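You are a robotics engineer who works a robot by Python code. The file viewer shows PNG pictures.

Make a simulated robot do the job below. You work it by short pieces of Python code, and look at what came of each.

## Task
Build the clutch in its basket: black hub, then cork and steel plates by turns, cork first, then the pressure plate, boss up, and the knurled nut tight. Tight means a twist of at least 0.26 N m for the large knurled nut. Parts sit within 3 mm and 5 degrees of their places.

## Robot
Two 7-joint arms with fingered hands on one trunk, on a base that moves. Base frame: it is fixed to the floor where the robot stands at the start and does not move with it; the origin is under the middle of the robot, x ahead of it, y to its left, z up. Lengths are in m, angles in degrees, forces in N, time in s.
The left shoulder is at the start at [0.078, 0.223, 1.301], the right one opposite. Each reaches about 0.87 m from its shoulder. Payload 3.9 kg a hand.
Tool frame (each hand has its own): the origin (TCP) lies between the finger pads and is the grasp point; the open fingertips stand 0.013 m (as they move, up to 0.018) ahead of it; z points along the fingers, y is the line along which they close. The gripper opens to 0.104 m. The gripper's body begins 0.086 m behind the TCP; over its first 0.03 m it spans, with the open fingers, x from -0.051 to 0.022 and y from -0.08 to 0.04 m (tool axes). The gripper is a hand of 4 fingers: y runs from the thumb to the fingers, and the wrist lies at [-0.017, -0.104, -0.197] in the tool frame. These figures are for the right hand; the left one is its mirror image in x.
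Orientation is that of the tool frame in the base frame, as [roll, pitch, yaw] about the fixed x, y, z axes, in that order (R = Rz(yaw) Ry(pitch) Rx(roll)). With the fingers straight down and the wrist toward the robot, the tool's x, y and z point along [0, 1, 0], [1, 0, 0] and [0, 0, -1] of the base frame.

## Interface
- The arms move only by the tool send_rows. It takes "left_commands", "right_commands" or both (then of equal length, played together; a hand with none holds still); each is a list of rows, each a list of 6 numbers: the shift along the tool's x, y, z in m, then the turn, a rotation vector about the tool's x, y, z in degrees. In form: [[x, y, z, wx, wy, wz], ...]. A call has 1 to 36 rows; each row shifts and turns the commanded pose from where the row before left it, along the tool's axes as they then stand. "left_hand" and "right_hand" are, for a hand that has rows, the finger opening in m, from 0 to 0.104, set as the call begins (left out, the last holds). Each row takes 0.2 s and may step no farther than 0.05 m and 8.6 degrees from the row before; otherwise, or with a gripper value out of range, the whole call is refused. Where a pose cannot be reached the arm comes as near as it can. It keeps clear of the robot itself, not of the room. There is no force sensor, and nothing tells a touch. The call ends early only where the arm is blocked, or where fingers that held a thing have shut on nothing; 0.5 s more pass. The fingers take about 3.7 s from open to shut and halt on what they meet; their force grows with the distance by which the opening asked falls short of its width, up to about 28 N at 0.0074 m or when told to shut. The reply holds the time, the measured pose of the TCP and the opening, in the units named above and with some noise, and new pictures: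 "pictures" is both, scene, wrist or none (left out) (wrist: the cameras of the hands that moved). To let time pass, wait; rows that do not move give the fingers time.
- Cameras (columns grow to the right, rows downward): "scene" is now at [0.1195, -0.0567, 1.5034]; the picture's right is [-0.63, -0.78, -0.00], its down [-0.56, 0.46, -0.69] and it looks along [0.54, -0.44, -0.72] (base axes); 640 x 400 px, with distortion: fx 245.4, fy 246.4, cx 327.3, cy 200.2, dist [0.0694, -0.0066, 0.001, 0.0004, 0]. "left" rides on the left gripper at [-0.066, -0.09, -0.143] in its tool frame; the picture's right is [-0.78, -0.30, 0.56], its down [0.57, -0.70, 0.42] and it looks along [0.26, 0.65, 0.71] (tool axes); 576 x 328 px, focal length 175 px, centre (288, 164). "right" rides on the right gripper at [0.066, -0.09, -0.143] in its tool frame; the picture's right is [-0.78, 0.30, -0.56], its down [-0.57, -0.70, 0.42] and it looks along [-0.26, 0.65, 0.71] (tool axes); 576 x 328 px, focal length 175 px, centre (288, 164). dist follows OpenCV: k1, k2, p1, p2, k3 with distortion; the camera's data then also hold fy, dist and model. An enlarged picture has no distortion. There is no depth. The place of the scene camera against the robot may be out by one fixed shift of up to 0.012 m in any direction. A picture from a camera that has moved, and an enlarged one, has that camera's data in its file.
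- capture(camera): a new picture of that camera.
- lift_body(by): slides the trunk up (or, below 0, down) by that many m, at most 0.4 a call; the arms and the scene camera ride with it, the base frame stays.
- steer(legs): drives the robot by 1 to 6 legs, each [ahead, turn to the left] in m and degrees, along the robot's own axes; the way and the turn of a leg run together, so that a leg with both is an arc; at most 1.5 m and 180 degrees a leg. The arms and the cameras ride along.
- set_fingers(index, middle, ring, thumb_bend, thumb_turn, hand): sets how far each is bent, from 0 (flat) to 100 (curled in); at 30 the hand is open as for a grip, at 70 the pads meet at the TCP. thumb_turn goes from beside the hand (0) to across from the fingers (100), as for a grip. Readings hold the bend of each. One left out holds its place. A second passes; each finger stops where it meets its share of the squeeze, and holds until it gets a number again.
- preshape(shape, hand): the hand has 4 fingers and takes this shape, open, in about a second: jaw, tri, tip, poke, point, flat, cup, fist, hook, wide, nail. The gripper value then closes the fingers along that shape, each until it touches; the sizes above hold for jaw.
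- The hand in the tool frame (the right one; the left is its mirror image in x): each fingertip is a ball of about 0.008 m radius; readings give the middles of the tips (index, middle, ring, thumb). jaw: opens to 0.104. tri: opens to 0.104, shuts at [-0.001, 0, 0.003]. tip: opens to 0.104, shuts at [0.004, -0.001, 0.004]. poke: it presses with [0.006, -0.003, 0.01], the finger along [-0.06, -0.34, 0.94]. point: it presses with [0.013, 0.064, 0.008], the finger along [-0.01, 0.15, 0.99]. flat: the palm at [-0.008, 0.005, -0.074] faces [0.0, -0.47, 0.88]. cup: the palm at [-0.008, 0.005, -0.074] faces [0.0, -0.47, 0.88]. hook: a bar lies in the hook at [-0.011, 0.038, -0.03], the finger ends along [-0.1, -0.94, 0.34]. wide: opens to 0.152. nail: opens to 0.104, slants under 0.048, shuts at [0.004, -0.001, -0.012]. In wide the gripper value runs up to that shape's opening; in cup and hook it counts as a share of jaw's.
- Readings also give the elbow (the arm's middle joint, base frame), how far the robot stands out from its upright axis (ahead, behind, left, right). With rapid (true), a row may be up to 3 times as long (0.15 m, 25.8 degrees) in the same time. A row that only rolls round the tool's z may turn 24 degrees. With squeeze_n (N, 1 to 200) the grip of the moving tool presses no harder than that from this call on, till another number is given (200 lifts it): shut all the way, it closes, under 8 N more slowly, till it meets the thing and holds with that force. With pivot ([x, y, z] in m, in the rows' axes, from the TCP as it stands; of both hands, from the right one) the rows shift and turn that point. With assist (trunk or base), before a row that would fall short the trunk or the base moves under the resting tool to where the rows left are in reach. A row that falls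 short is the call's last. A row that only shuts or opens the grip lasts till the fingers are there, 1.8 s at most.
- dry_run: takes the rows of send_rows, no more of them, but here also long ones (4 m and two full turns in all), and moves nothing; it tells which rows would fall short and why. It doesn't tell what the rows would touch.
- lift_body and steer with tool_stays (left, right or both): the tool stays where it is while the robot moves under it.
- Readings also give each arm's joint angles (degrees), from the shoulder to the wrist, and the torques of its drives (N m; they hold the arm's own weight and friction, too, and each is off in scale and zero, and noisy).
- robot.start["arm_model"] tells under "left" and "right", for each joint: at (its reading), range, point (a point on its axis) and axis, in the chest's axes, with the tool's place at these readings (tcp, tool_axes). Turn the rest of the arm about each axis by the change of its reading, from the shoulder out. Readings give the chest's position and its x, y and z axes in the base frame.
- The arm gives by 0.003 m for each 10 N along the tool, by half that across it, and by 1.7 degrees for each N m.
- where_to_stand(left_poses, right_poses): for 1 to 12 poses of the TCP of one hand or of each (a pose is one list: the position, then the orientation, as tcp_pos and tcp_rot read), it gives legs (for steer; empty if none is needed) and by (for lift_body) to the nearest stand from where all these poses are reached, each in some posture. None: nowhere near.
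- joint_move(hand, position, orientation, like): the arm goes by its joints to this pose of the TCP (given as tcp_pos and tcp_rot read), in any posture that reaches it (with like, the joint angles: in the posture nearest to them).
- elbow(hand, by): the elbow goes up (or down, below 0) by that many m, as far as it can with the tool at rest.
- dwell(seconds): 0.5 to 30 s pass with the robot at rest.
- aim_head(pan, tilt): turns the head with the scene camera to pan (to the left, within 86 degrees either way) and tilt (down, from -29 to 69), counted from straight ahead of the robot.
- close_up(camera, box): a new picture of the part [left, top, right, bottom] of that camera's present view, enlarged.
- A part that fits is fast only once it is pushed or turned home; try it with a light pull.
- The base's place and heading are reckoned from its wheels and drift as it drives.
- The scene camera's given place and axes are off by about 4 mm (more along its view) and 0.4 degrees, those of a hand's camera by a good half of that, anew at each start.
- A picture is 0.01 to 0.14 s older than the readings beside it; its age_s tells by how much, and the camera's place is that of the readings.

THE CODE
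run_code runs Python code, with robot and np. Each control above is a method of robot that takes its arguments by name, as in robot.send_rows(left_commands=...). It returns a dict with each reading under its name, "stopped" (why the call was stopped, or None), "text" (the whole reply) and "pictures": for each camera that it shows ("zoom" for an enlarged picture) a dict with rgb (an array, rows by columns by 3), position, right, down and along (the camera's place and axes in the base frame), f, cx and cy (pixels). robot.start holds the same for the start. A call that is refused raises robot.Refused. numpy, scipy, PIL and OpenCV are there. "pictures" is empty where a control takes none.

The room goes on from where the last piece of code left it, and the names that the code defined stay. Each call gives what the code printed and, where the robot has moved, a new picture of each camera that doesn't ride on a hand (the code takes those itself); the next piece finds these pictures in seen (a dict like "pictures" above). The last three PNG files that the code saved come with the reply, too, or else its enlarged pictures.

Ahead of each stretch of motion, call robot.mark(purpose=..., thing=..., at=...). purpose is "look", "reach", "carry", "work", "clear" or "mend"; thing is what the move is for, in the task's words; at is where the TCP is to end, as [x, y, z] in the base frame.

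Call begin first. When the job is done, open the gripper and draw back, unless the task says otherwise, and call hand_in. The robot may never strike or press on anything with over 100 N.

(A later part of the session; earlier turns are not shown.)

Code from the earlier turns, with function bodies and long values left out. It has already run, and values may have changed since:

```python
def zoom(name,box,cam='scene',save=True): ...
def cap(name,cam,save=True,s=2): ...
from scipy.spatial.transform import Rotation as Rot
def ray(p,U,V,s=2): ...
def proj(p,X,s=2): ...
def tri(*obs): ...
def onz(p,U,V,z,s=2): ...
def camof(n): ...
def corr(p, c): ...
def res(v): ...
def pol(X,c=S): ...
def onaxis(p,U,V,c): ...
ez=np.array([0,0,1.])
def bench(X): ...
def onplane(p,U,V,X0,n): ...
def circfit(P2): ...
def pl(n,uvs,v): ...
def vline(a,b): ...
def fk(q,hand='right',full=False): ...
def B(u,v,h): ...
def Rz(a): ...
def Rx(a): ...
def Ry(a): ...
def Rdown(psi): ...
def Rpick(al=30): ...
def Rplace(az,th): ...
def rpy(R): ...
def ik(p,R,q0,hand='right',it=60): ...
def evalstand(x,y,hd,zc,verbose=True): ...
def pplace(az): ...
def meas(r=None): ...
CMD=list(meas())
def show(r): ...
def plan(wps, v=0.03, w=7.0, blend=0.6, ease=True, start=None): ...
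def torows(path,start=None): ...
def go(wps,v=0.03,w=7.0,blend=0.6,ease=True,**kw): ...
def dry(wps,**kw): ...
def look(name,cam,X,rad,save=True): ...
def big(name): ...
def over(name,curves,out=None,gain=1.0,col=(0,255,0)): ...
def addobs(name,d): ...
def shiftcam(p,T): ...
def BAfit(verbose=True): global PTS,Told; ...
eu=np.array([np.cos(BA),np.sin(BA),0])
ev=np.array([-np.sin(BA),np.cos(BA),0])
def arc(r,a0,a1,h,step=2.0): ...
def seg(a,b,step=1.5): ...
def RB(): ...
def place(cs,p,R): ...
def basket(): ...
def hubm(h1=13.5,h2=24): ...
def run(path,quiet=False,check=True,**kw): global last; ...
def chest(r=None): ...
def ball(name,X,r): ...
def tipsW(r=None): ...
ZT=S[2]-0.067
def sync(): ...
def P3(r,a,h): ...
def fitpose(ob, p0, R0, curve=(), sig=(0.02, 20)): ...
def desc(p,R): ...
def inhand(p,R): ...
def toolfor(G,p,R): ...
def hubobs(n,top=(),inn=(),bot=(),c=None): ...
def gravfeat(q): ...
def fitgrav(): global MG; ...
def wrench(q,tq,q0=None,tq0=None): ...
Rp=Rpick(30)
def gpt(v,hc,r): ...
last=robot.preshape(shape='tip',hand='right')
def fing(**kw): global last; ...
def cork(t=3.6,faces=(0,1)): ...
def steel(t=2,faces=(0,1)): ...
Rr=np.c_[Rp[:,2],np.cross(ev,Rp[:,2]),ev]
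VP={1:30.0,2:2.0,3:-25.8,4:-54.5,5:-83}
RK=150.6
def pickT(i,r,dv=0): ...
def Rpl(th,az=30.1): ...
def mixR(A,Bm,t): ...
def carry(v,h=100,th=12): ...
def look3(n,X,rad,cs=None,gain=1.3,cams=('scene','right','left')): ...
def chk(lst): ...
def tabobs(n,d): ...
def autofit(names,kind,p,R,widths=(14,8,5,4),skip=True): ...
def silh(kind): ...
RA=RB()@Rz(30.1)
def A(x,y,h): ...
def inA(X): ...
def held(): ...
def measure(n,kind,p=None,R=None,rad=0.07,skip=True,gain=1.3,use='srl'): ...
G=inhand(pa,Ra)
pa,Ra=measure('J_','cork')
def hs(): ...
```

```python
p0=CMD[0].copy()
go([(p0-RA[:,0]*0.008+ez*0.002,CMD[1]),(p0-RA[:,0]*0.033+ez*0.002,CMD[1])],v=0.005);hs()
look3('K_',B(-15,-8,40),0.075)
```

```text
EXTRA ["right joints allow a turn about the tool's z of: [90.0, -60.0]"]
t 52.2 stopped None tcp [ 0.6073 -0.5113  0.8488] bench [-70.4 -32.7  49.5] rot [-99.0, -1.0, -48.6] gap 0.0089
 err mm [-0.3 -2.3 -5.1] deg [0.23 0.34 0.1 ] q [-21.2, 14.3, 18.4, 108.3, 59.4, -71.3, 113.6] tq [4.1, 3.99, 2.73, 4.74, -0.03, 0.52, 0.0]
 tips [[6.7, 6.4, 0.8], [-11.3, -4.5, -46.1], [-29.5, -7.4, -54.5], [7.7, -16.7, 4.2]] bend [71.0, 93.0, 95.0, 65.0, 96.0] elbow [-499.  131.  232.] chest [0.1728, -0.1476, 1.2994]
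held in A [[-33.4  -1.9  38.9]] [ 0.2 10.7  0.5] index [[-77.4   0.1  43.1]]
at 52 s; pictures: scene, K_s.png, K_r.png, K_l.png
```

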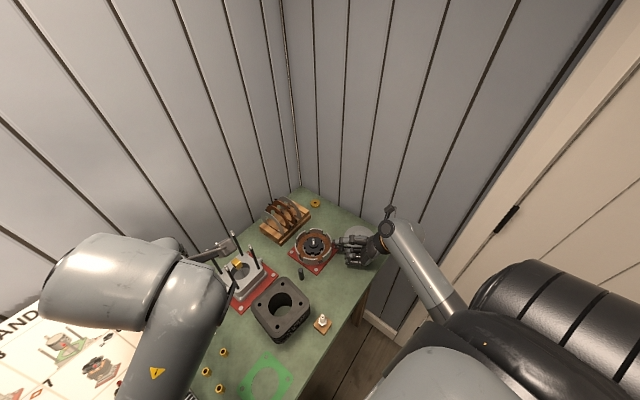

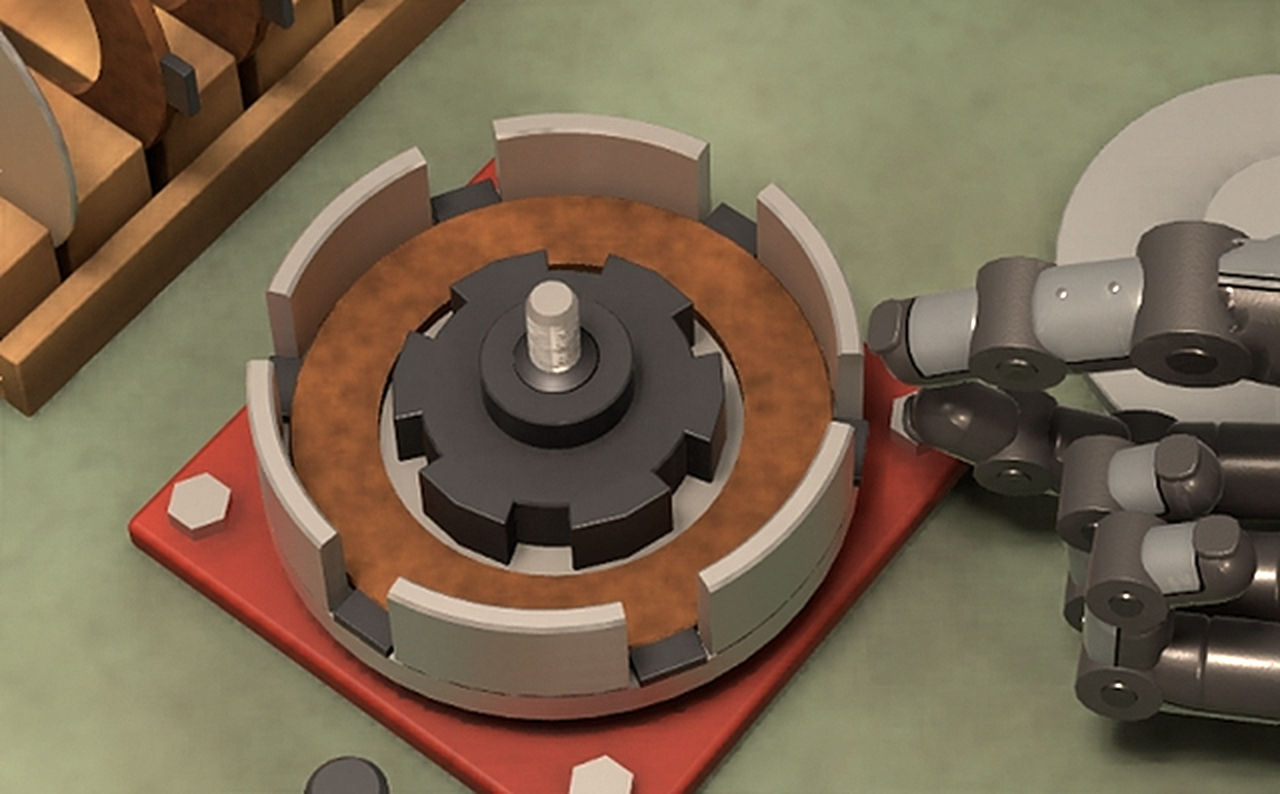

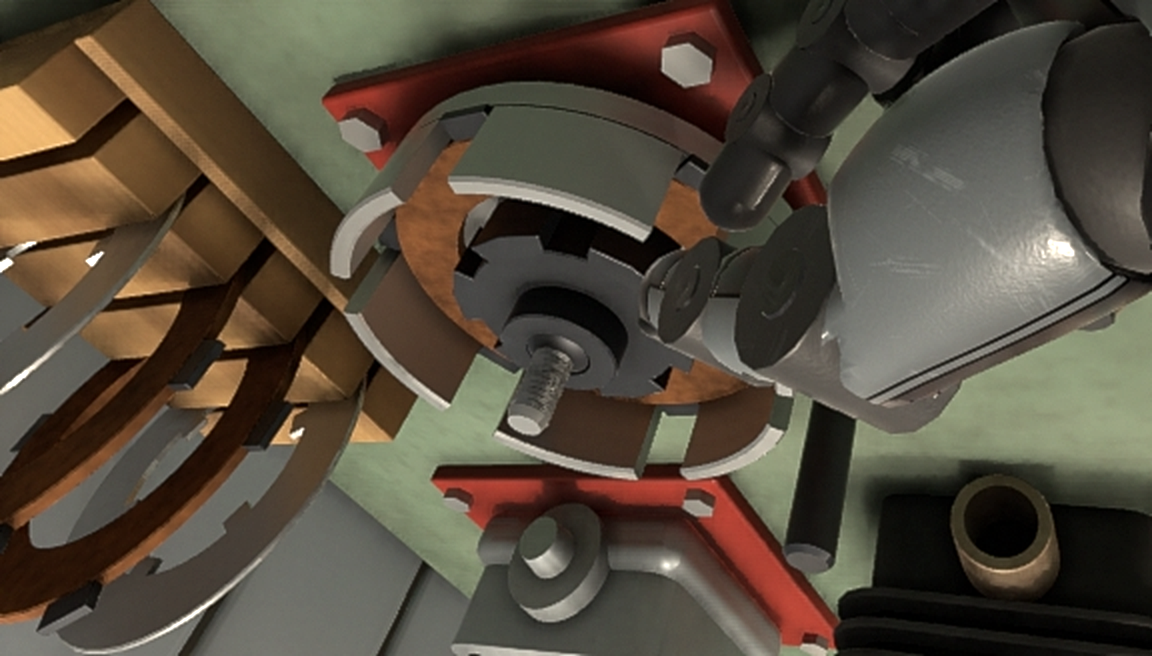

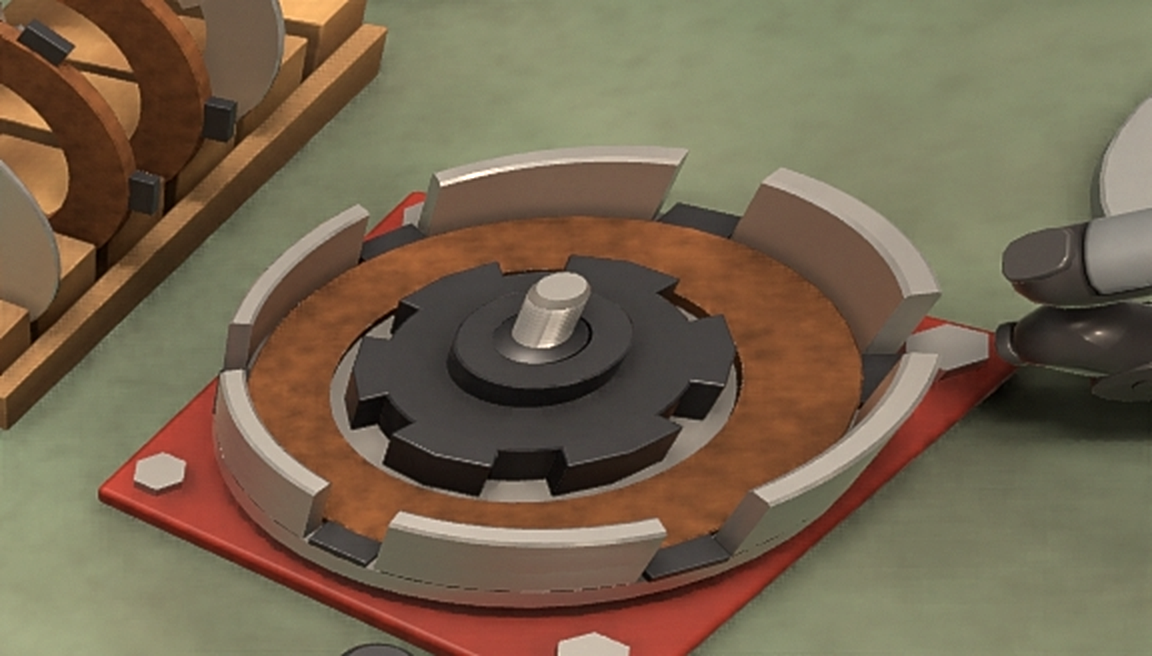

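```python
def hubyaw(n,uvs):
    P=np.array([bench(onz(n,*uv,ZT+0.0385)) for uv in uvs]);c,r,e=circfit(P[:,:2]);a=np.degrees(np.arctan2(P[:,1]-c[1],P[:,0]-c[0]));a=(a+30)%60-30
    print(n,c.round(1),round(r,1),a.round(1),'yaw',((a[a>0].mean()+a[a<0].mean())/2).round(2))
hubyaw('K_s',[(546,250),(609,254),(693,302),(720,352),(714,443),(670,490),(572,527),(505,523),(420,470),(396,417),(407,332),(451,287)])
hubyaw('K_l',[(499,263),(572,255),(678,277),(723,315),(727,382),(683,424),(555,468),(494,465),(386,439),(356,399),(360,338),(398,303)])
CMD[:]=meas()
gp=np.array([0.008,0.0023,0.003])
robot.mark(purpose='reach',thing='steel plate',at=list(pickT(4,48)))
fing(index=64,thumb_bend=68.5)
def torack(i,r=82):
    return [(CMD[0]+ez*0.045,CMD[1]),(B(10,-25+0.5*VP[i],145),mixR(CMD[1],Rp,0.55)),(pickT(i,r+25),Rp),(pickT(i,r),Rp,0.015)]
go(torack(4),w=8)
def rackover(n,idx,i):
    cs=[]
    for j in idx: cs+=place([silh('steel' if j in(1,4) else 'cork')[0]+[0,0,1 if j in(1,4) else 1.65]],B(RK,VP[j],57.5 if j in(1,4) else 61.5),Rr)
    look(n,'right',gpt(VP[i]+10,60,45),0.065,save=False);over(n,cs+[ball(n,t,0.008) for t in tipsW()[[0,3]]],gain=1.5)
rackover('L_r',[3,4],4)
```

```text
K_s [-0.2 -0.8] 32.4 [14.3 -8.4 14.4 -8.9 13.7 -9.9 13.7 -9.2 13.8 -9.6 15.3 -8.5] yaw 2.56
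K_l [-1.2  1.8] 32.4 [ 12.9  -9.9  15.2  -9.3  16.5  -7.1  10.6  -7.8  14.6 -10.1  14.7  -8.1] yaw 2.7
t 53.0 stopped None tcp [ 0.6074 -0.5114  0.8489] bench [-70.3 -32.8  49.6] rot [-99.0, -1.0, -48.6] gap 0.013
 err mm [ 0.1 -0.1  0.1] deg [0. 0. 0.] q [-21.2, 14.3, 18.4, 108.3, 59.4, -71.3, 113.6] tq [3.34, 3.59, 2.17, 4.67, -0.13, 0.41, -0.01]
 tips [[8.1, 16.1, 4.0], [-11.3, -4.5, -46.1], [-29.5, -7.4, -54.5], [8.3, -13.0, 3.7]] bend [65.0, 93.0, 95.0, 68.0, 96.0] elbow [-497.  127.  234.] chest [0.1728, -0.1477, 1.2994]
EXTRA ["right joints allow a turn about the tool's z of: [130.0, -360.0]"]
t 56.7 stopped None tcp [ 0.7787 -0.4902  0.926 ] bench [101.4 -50.  126.7] rot [-179.6, -30.2, 12.5] gap 0.013
 err mm [-0.2  2.2 -0.4] deg [ 0.38 -0.12 -0.07] q [9.8, 35.4, -26.4, 98.9, -8.7, -78.1, 121.2] tq [11.22, 3.47, 4.59, 3.76, -1.52, 0.35, 0.05]
 tips [[8.1, 16.1, 4.0], [-11.3, -4.5, -46.1], [-29.5, -7.4, -54.5], [8.3, -13.0, 3.7]] bend [64.0, 93.0, 95.0, 68.0, 96.0] elbow [-356.   19.  266.] chest [0.1729, -0.1477, 1.2989]
at 57 s; pictures: scene, L_r.png
```

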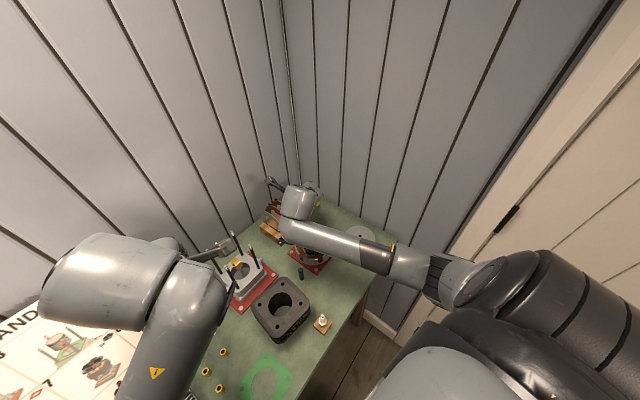

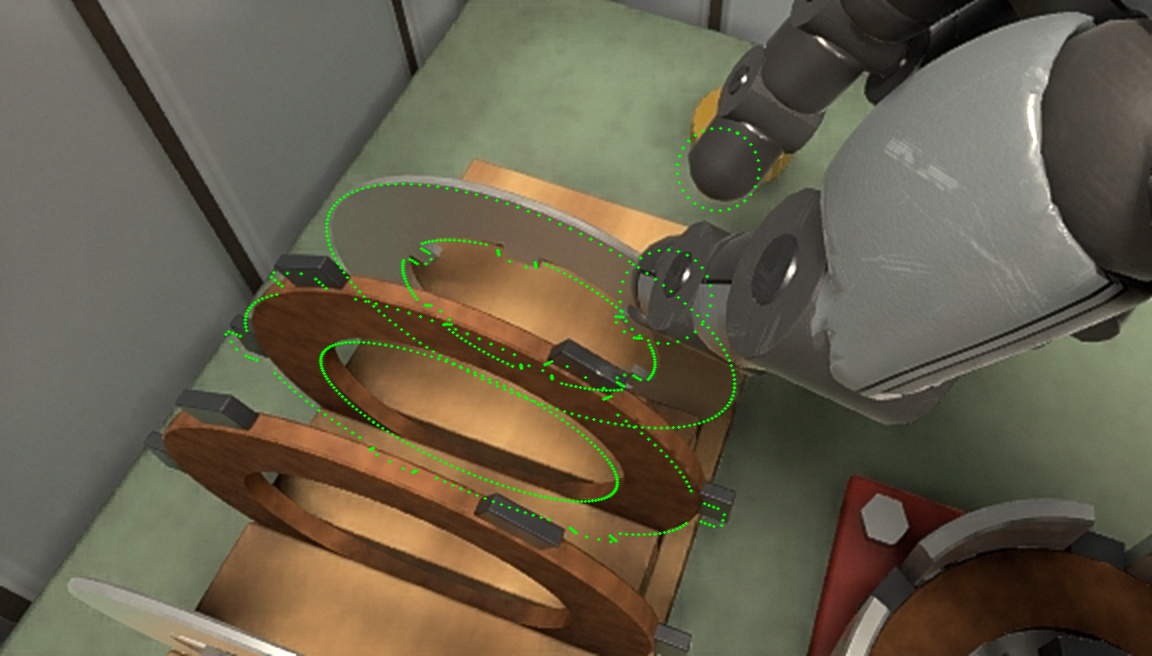

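```python
CMD[:]=meas()
go([(pickT(4,74,-2.7),Rp),(pickT(4,47.5,-2.7),Rp)],v=0.01)
print('pinch in plate',((tipsW()[[0,3]]-B(RK,VP[4],57.5))@Rr*1000).round(1))
fing(index=73.5,thumb_bend=75.5)
print('pinch in plate',((tipsW()[[0,3]]-B(RK,VP[4],57.5))@Rr*1000).round(1))
G=inhand(B(RK,VP[4],57.5),Rr);G[0][1]=0.002;print(G[0])
rackover('L_r',[3,4],4)
```

```text
EXTRA ["right joints allow a turn about the tool's z of: [120.0, -360.0]"]
t 58.2 stopped None tcp [ 0.7967 -0.4924  0.8972] bench [118.5 -56.1  97.9] rot [179.6, -30.0, 12.9] gap 0.013
 err mm [ 0.3 -1.2  0.6] deg [-0.34 -0.08 -0.07] q [12.7, 33.2, -28.3, 90.2, -10.4, -73.3, 122.9] tq [11.81, 3.74, 4.34, 4.16, -1.48, 0.26, 0.06]
 tips [[8.1, 16.1, 4.0], [-11.3, -4.5, -46.1], [-29.5, -7.4, -54.5], [8.3, -13.0, 3.7]] bend [64.0, 93.0, 95.0, 68.0, 96.0] elbow [-338.   26.  263.] chest [0.1729, -0.1476, 1.2989]
pinch in plate [[-47.1  -0.5 -17.8]
 [-47.2  -0.7  11.3]]
t 59.5 stopped None tcp [ 0.7956 -0.4878  0.8978] bench [118.4 -51.4  98.5] rot [179.5, -30.0, 13.3] gap 0.0
 err mm [-0.8  3.4  1.2] deg [-0.42 -0.1   0.28] q [12.6, 33.1, -28.4, 90.4, -10.5, -73.3, 122.9] tq [12.28, 6.3, 6.94, 2.52, -2.54, -0.52, 0.22]
 tips [[7.5, 9.3, 2.4], [-11.3, -4.5, -46.1], [-29.5, -7.4, -54.5], [8.6, -3.5, 1.2]] bend [70.0, 93.0, 95.0, 74.0, 97.0] elbow [-338.   26.  263.] chest [0.1724, -0.1457, 1.2997]
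pinch in plate [[-49.2  -0.2  -6.2]
 [-50.3  -1.2   6.6]]
[0.0073 0.002  0.0516]
at 59 s; pictures: scene, L_r.png
```

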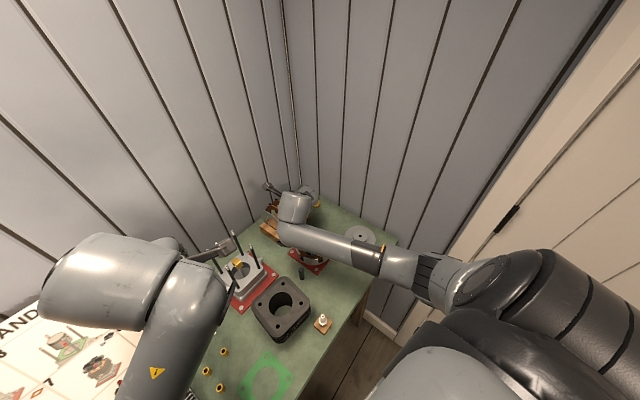

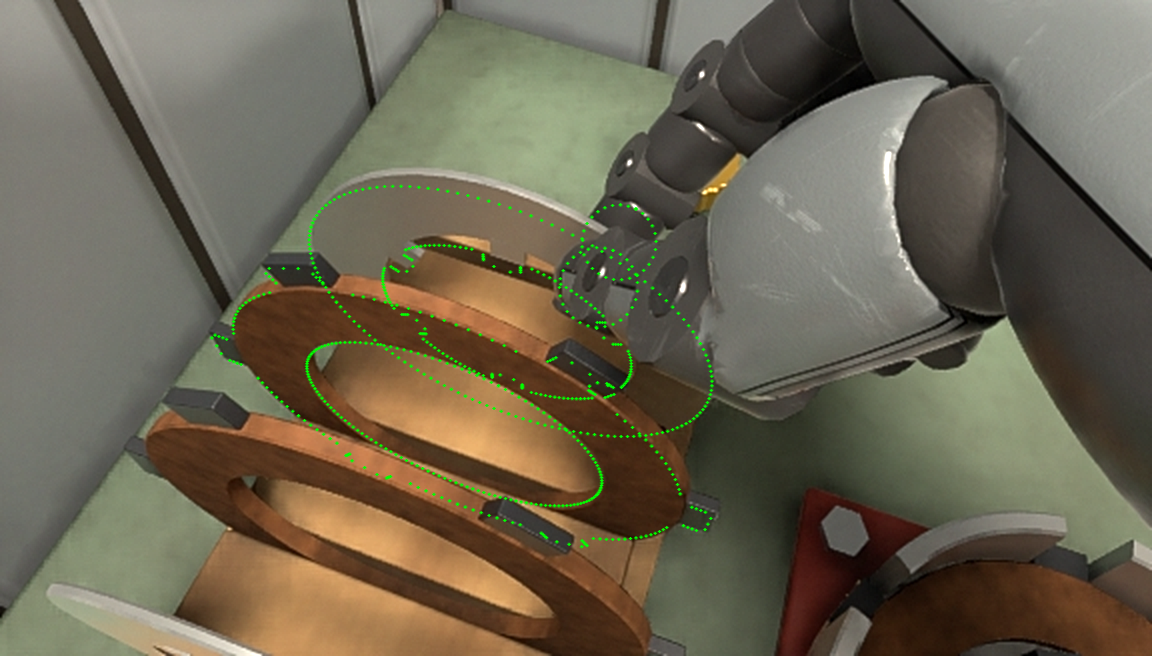

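```python
robot.mark(purpose='carry',thing='steel plate',at=list(pplace(30)))
p0=CMD[0]+ev*0.0055
go([(p0+ez*0.002,Rp,0.006),(p0+ez*0.045,Rp,0.012)])
p,R=held();look('L_r','right',p+ez*0.015,0.065,save=False);pa,Ra=autofit(['L_r'],'steel',p,R,widths=(20,14,8,5));over('L_r',place([silh('steel')[0]+[0,0,1]],pa,Ra),gain=1.5)
print(((tipsW()[[0,3]]-pa)@Ra*1000).round(1))
```

```text
EXTRA ["right joints allow a turn about the tool's z of: [130.0, -360.0]"]
t 61.1 stopped None tcp [ 0.7947 -0.4861  0.9425] bench [117.9 -49.6 143.2] rot [179.5, -30.1, 12.9] gap 0.0
 err mm [-0.4 -0.3  0.9] deg [-0.4  -0.19 -0.12] q [13.5, 34.4, -26.6, 97.0, -8.2, -79.9, 119.9] tq [12.43, 3.72, 4.43, 4.05, -1.61, 0.34, 0.07]
 tips [[7.8, 14.9, 5.0], [-11.3, -4.5, -46.1], [-29.5, -7.4, -54.5], [9.6, 5.9, -3.3]] bend [63.0, 93.0, 95.0, 77.0, 96.0] elbow [-336.   19.  267.] chest [0.173, -0.1482, 1.3002]
auto n 66 med 1.53 bench [148.5 -52.9  99.3] rpy in bench [-90.   55.7   0.8]
[[-48.1  -6.8 -11.3]
 [-56.1  -9.2  -2.2]]
at 61 s; pictures: scene, L_r.png
```

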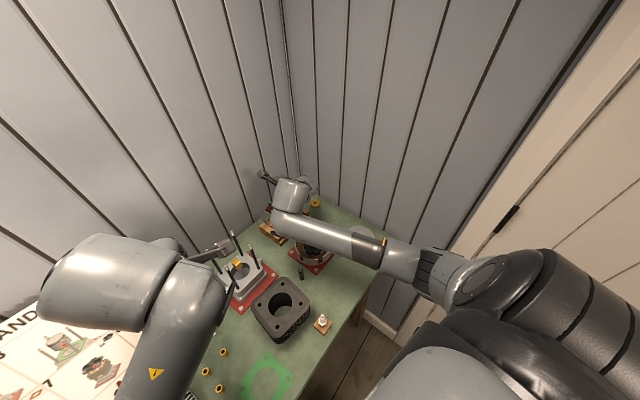

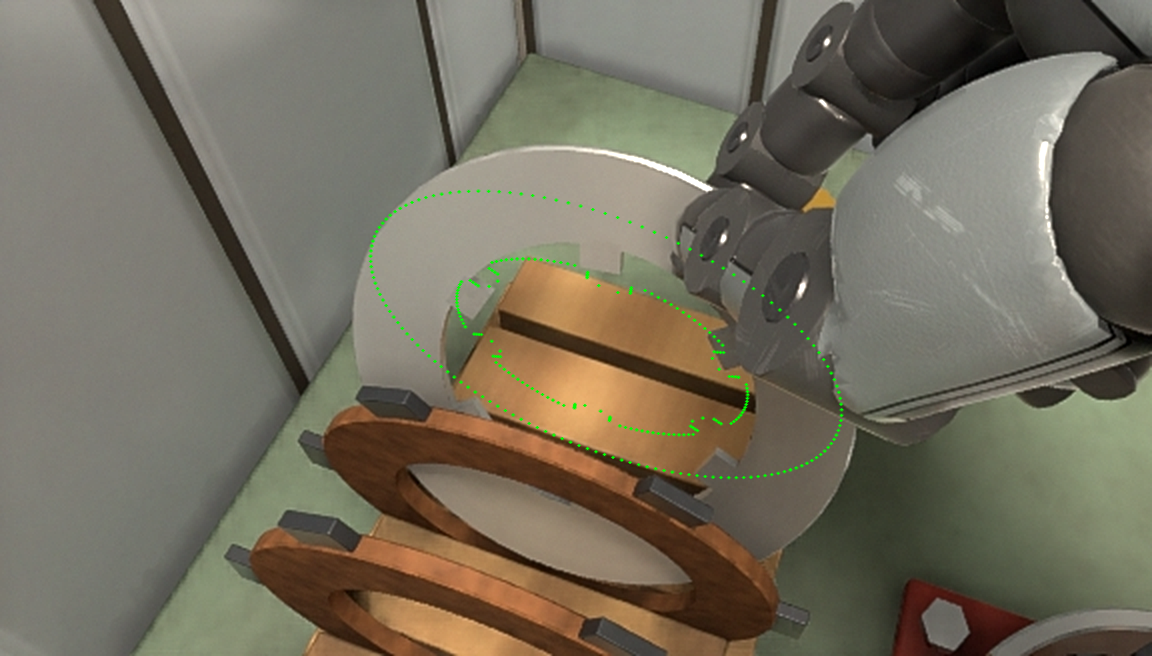

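```python
cv=[('L_r',arc(53.5,0,360,1,.5),[(355,320),(378,232),(440,177),(540,151),(640,166),(700,190),(855,440),(835,495),(770,555)]),('L_r',arc(33.4,0,360,1,.5),[(441,345),(452,305),(500,262),(560,243),(660,266),(700,295),(756,400),(740,458)])]
def toothobs(n,d): return [(n,Rz(a)@np.array([28.3,s*4.5,1]),*uv) for a,pr in d.items() for s,uv in zip((-1,1),pr) if uv]
p,R=held()
for a in range(30,360,60): print(a,proj('L_r',p+R@P3(28.3,a,1)/1000))
R1=R@Ry(-25);p1=tipsW()[0]+R1[:,0]*0.047
pa,Ra=fitpose(toothobs('L_r',{210:[(621,274),(579,267)]}),p1,R1,cv);desc(pa,Ra)
print(((tipsW()[[0,3]]-pa)@Ra*1000).round(1),np.degrees(Rot.from_matrix(Rr.T@Ra).as_rotvec()))
P=np.array([bench(x) for x in place([arc(53.5,0,360,0)],pa,Ra)[0]]);print(P[P[:,1].argmax()],P[P[:,2].argmin()])
over('L_r',place([silh('steel')[0]+[0,0,1]],pa,Ra),gain=1.5)
look3('M_',pa,0.08,cams=('scene','left'))
```

```text
30 [[592.7174 407.1594]]
90 [[694.4787 415.6845]]
150 [[703.0209 354.9867]]
210 [[588.3201 279.2715]]
270 [[479.5853 278.5658]]
330 [[491.8827 344.6464]]
fit rms px 1.48 max 3.1
bench [145.1 -42.8 105.8] rpy in bench [-44.5  57.3  43.1]
[[-46.3  -0.1  -5. ]
 [-50.7   0.3   6.5]] [  8.1187 -21.3286   6.2071]
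[150.818  -22.0111  56.8536] [144.831  -22.1191  56.4811]
at 61 s; pictures: L_r.png, M_s.png, M_l.png
```

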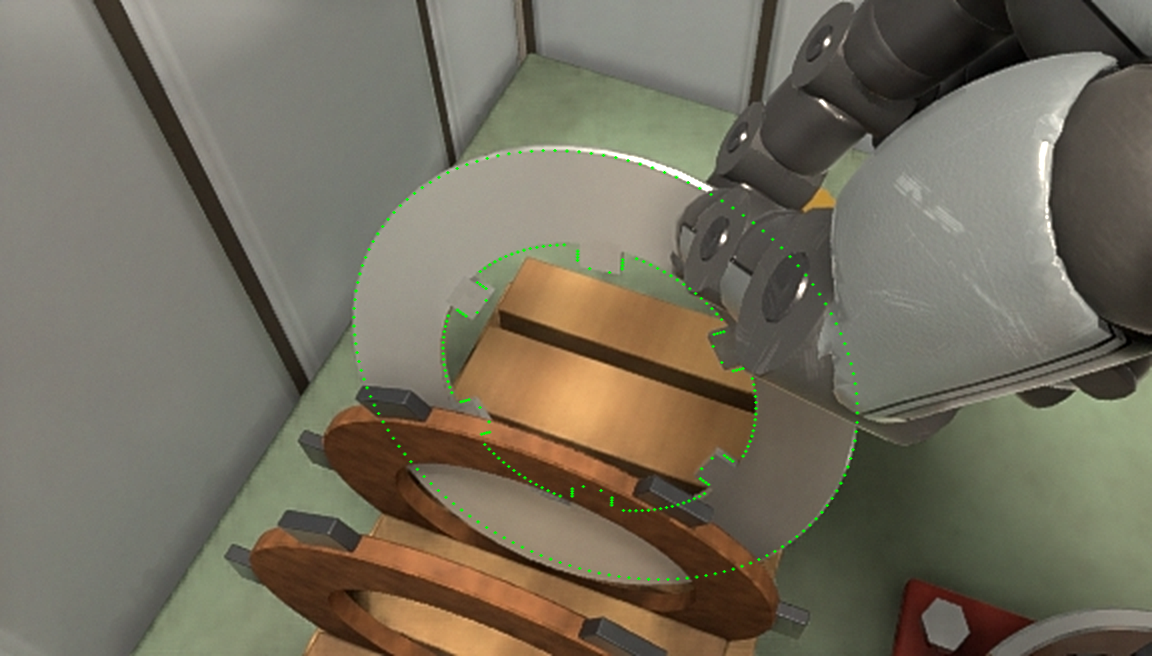

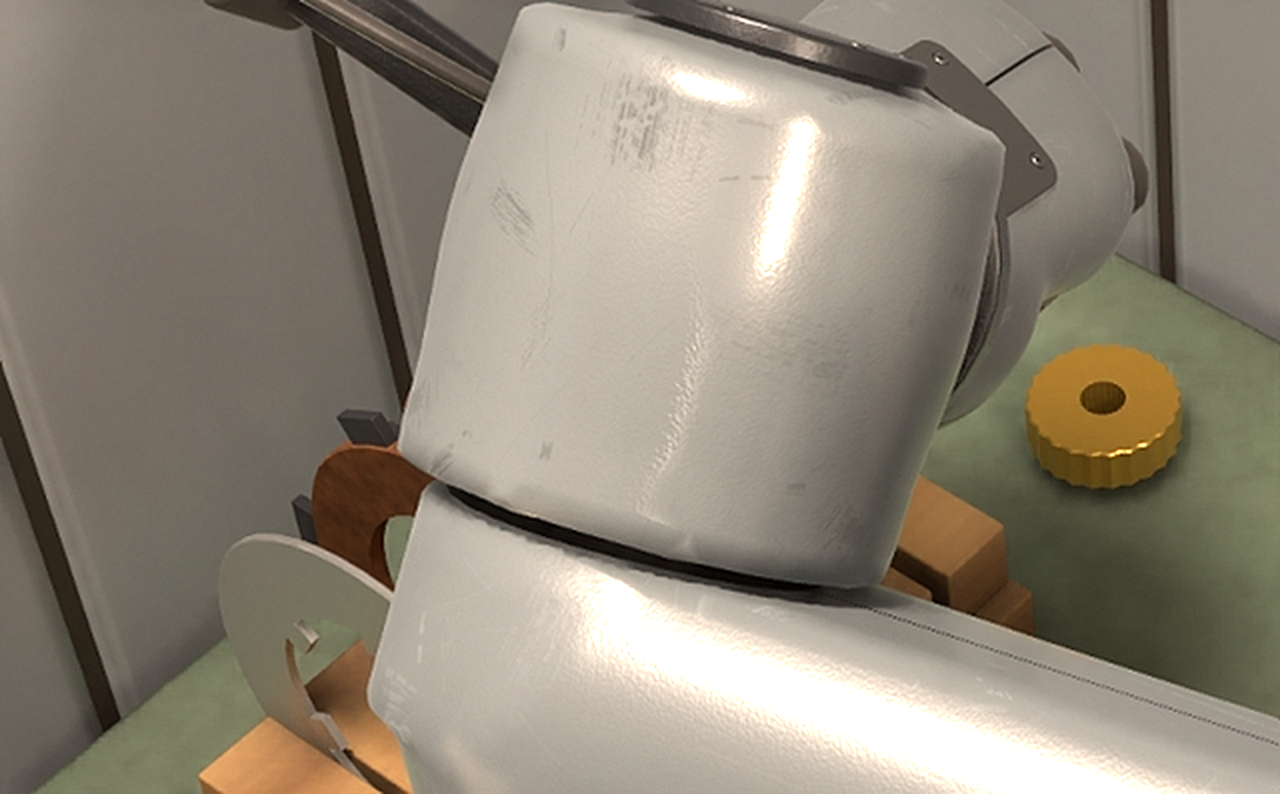

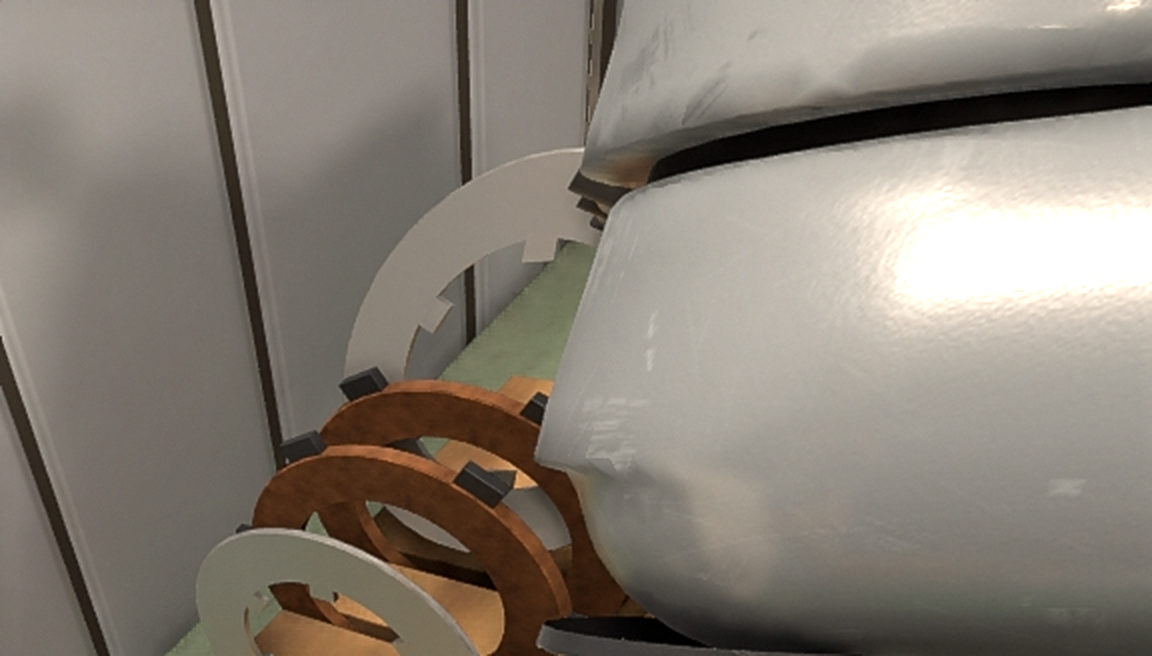

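```python
G=inhand(pa,Ra)
tE=toolfor(G,B(0,0,105),Rpl(12))
p0=CMD[0].copy()
w1=(p0-ev*0.022+ez*0.006,Rp,0.012);w2=(p0-ev*0.027+ez*0.07-eu*0.02,Rp,0.025)
Rm=mixR(Rp,tE[1],0.5);w3=(B(50,-35,172)-Rm@G[0],Rm)
Rm=mixR(Rp,tE[1],0.95);w4=(B(5,0,130)-Rm@G[0],Rm)
go([w1,w2,w3,w4,tE+(0.02,)],v=0.025,w=6)
hs();p,R=held()
look3('N_',B(0,0,95),0.075,place([silh('steel')[0]+[0,0,1]],p,R))
```

```text
EXTRA ["right joints allow a turn about the tool's z of: [50.0, -360.0]"]
t 65.4 stopped None tcp [ 0.6303 -0.4886  0.9205] bench [-43.  -15.7 121.2] rot [-124.1, -10.3, -49.6] gap 0.0
 err mm [-1.  -3.7 -2.1] deg [-0.57  0.17  0.07] q [-15.2, 13.1, 5.6, 125.2, 21.0, -89.9, 137.5] tq [5.93, 2.41, 1.63, 4.96, -0.93, 0.7, -0.03]
 tips [[7.8, 14.9, 5.0], [-11.3, -4.5, -46.1], [-29.5, -7.4, -54.5], [11.4, 5.3, -2.4]] bend [63.0, 93.0, 95.0, 78.0, 96.0] elbow [-463.  129.  224.] chest [0.1729, -0.1484, 1.3004]
held in A [[ -3.1  -2.2 102.5]] [-0.3 12.5  0. ] index [[-49.4  -2.3 107.7]]
at 65 s; pictures: scene, N_s.png, N_r.png, N_l.png
```

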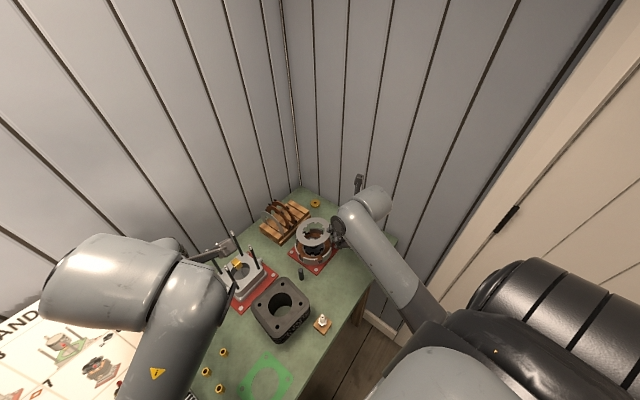

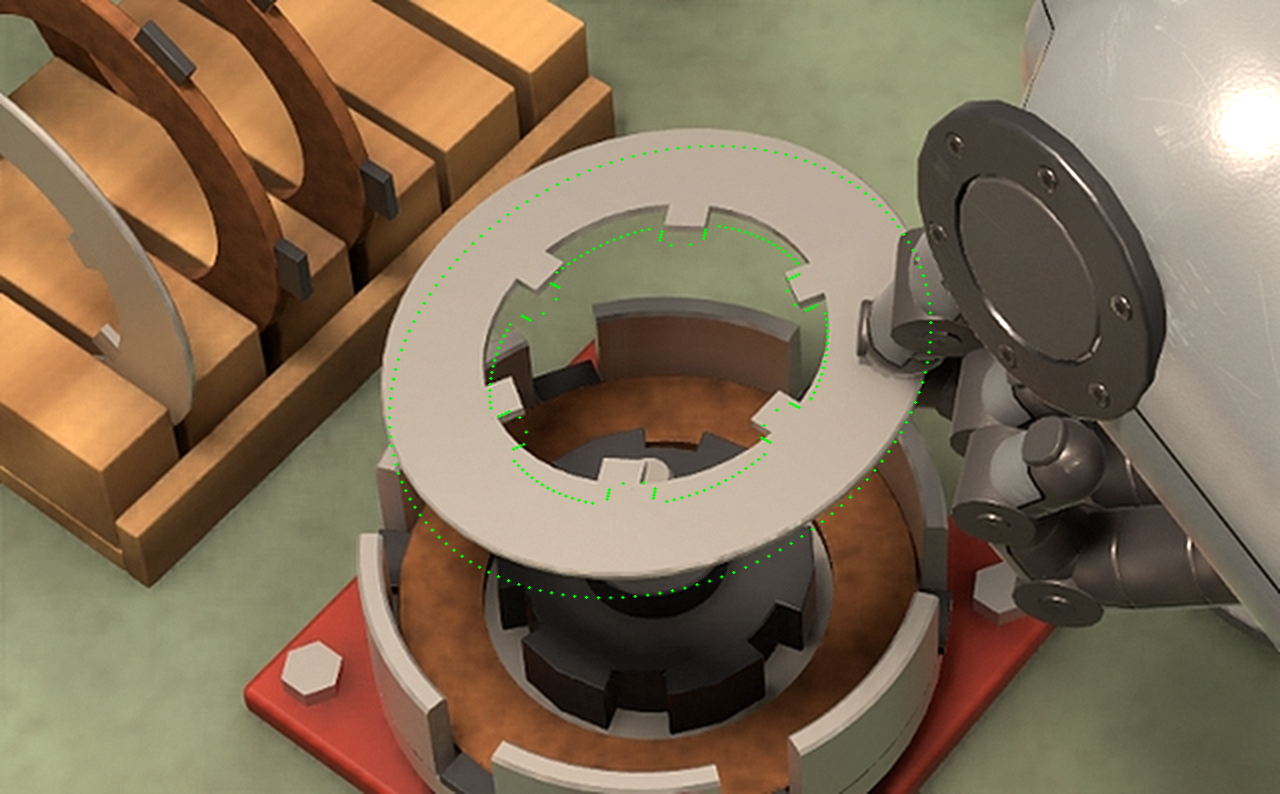

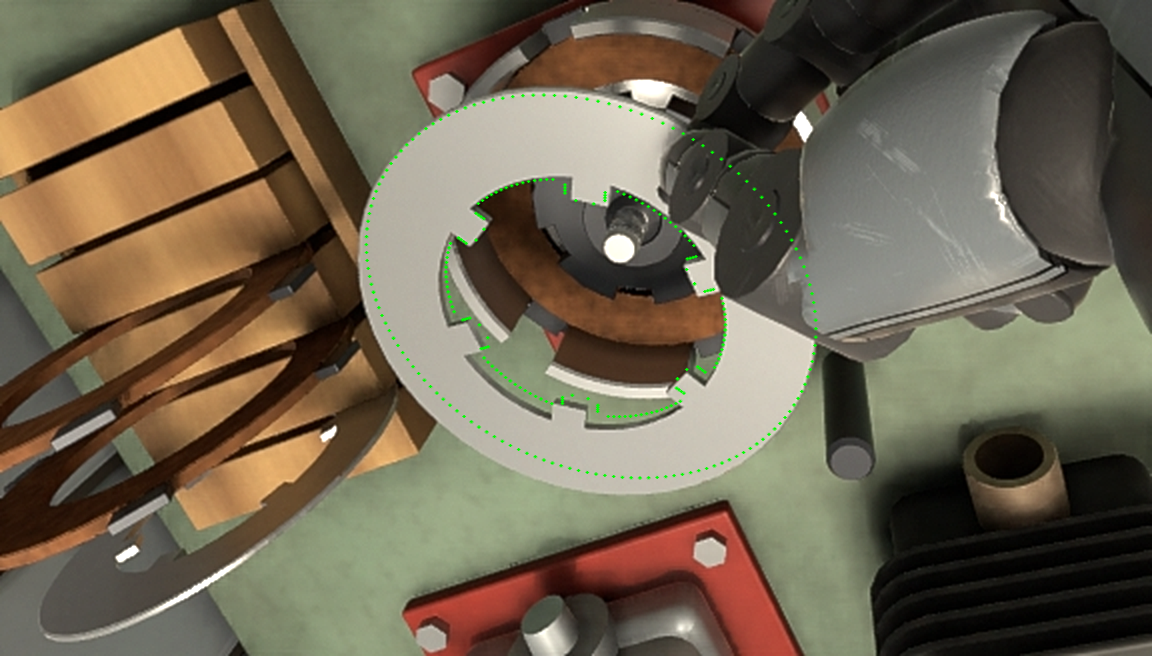

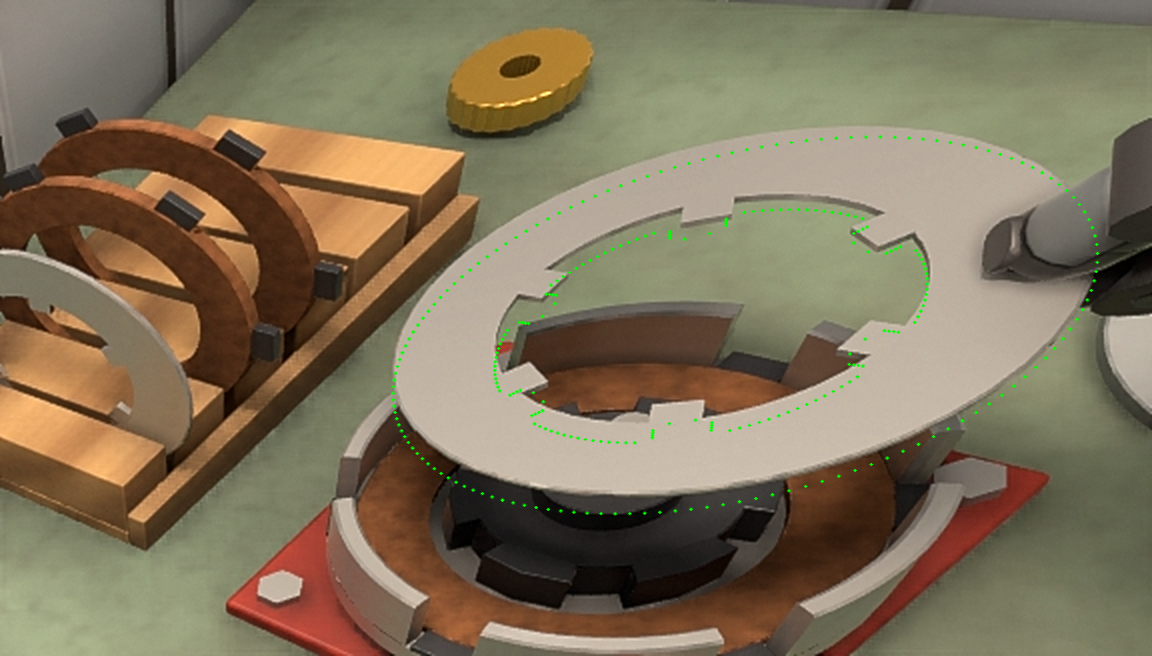

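```python
o=toothobs('N_s',{270:[(706,227),(664,226)],330:[(563,262),(533,290)],30:[(511,378),(522,406)],90:[(603,458),(646,460)],150:[(752,420),(782,389)],210:[(800,302),(787,274)]})
o+=toothobs('N_r',{210:[(608,205),(572,197)],270:[(471,245),(488,221)],330:[(478,348),(467,319)],30:[(586,411),(553,402)]})
o+=toothobs('N_l',{90:[(652,405),(703,400)],270:[(733,216),(681,223)]})
pa,Ra=fitpose(o,*held());desc(pa,Ra)
pa,Ra=autofit(['N_s','N_r','N_l'],'steel',pa,Ra,widths=(6,4,3))
print(inA(pa).round(1),rpy(RA.T@Ra).round(1),((tipsW()-pa)@Ra*1000).round(1))
chk([('N_s','boltL',(311.5,670)),('N_l','boltL',(279.5,586)),('N_r','stud',(619.5,248)),('N_r','bolt4',(709.5,551))])
G=inhand(pa,Ra)
tp,tR=meas()
for nm,uv,x in[('DIP',(718,86),0.0175)]:
    X=onplane('N_r',*uv,tp+tR[:,0]*x,tR[:,0])-tR[:,0]*0.0088;print(nm,((X-tp)@tR*1000).round(1),((X-pa)@Ra*1000).round(1))
print('tool axes in plate',(Ra.T@tR).round(3))
```

```text
fit rms px 12.61 max 43.6
bench [ -0.5  -4.8 106.8] rpy in bench [ 1.2  7.6 27.9]
auto n 483 med 0.99 bench [ -0.5  -4.6 107.3] rpy in bench [ 0.9  8.5 28.5]
[[ -2.5  -3.8 107.3]] [ 0.9  8.5 -1.6] [[-46.4   0.1  -6.6]
 [-83.2  27.9  28.5]
 [-88.7  47.2  31.1]
 [-49.1  -1.1   5.7]]
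N_s boltL [-1.9 -1.7] [-0.6  0.1]
N_l boltL [-3.7  1.7] [-0.5 -1.1]
N_r stud [-6.5  2. ] [-1.9  0.1]
N_r bolt4 [-7.1 -1.3] [-2.3  1.4]
DIP [  8.7  18.6 -14. ] [-65.2   0.9  -1.8]
tool axes in plate [[-0.041 -0.435  0.899]
 [-0.981 -0.153 -0.119]
 [ 0.19  -0.887 -0.421]]
at 65 s; pictures: none, as the robot has not moved
```

```python
def truecmd():
    tp,tR=meas();T=np.array(last['right_fingertips']);rng=np.random.default_rng(0);acc=[]
    for k in range(10):
        d=rng.uniform(-0.001,0.001,3)
        r=robot.dry_run(right_commands=[list(d)+[0,0,0]])
        acc.append(np.array(r['right fingertips at the last pose, as now bent (base frame)'])-tR@d)
    E=np.mean(acc,0)-(tp+T@tR.T);print('cmd - meas at tips (mm)',(E*1000).round(1).tolist());return E.mean(0)
truecmd()
print((CMD[0]-meas()[0])*1000)
```

```text
cmd - meas at tips (mm) [[0.8, 2.0, 2.4], [0.7, 1.7, 1.9], [0.5, 2.6, 1.8], [-0.0, 2.0, 2.1]]
[0.987  3.7206 2.1317]
at 65 s; pictures: scene
```

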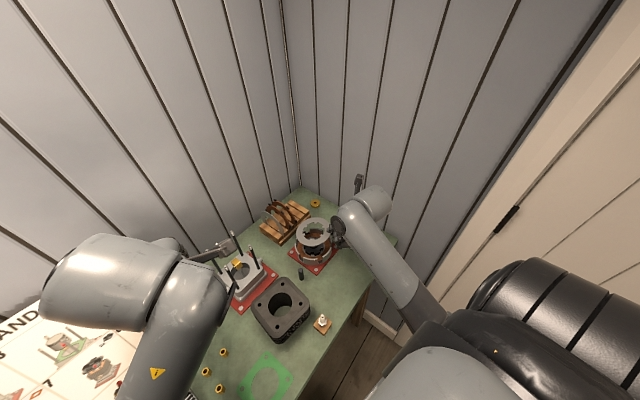

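```python
def sync(k=0.6):
    d=truecmd();CMD[:]=meas();CMD[0]=CMD[0]+k*d
sync()
go([toolfor(G,A(0.6,0.2,82),Rpl(9,31.4)),toolfor(G,A(0.6,0.2,57),Rpl(9,31.4))+(0.008,)],v=0.012)
hs();pa,Ra=measure('O_','steel');truecmd()
```

```text
cmd - meas at tips (mm) [[0.8, 2.0, 2.4], [0.7, 1.7, 1.9], [0.5, 2.6, 1.8], [-0.0, 2.0, 2.1]]
EXTRA ["right joints allow a turn about the tool's z of: [60.0, -360.0]"]
t 67.2 stopped None tcp [ 0.6323 -0.4838  0.8723] bench [-39.9 -11.4  73. ] rot [-124.1, -10.9, -46.8] gap 0.0
 err mm [1.4 1.6 1.9] deg [ 0.51 -0.13 -0.24] q [-16.5, 12.4, 3.7, 118.4, 20.1, -81.8, 132.8] tq [5.65, 1.99, 1.79, 5.23, -0.84, 0.65, 0.01]
 tips [[7.8, 14.9, 5.0], [-11.3, -4.5, -46.1], [-29.5, -7.4, -54.5], [11.4, 5.3, -2.4]] bend [63.0, 93.0, 95.0, 78.0, 96.0] elbow [-469.  137.  223.] chest [0.1729, -0.1481, 1.3004]
held in A [[ 2.8  0.3 59.2]] [0.3 8.6 1.1] index [[-44.1  -0.5  59.6]]
auto n 578 med 1.05 bench [ 0.4  1.5 59.3] rpy in bench [ 0.3  8.  30.9]
 in A [[ 1.4  1.  59.3]] rpy [0.3 8.  0.8] index tip [[-44.1  -0.5  59.6]] tips in plate [[-45.2, -0.9, -6.0], [-47.7, -2.1, 6.3]]
cmd - meas at tips (mm) [[-0.8, -0.6, -0.5], [-0.7, -0.8, -1.0], [-0.9, -0.1, -1.3], [-1.6, -0.7, -0.9]]
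at 67 s; pictures: scene, O_s.png, O_r.png, O_l.png
```

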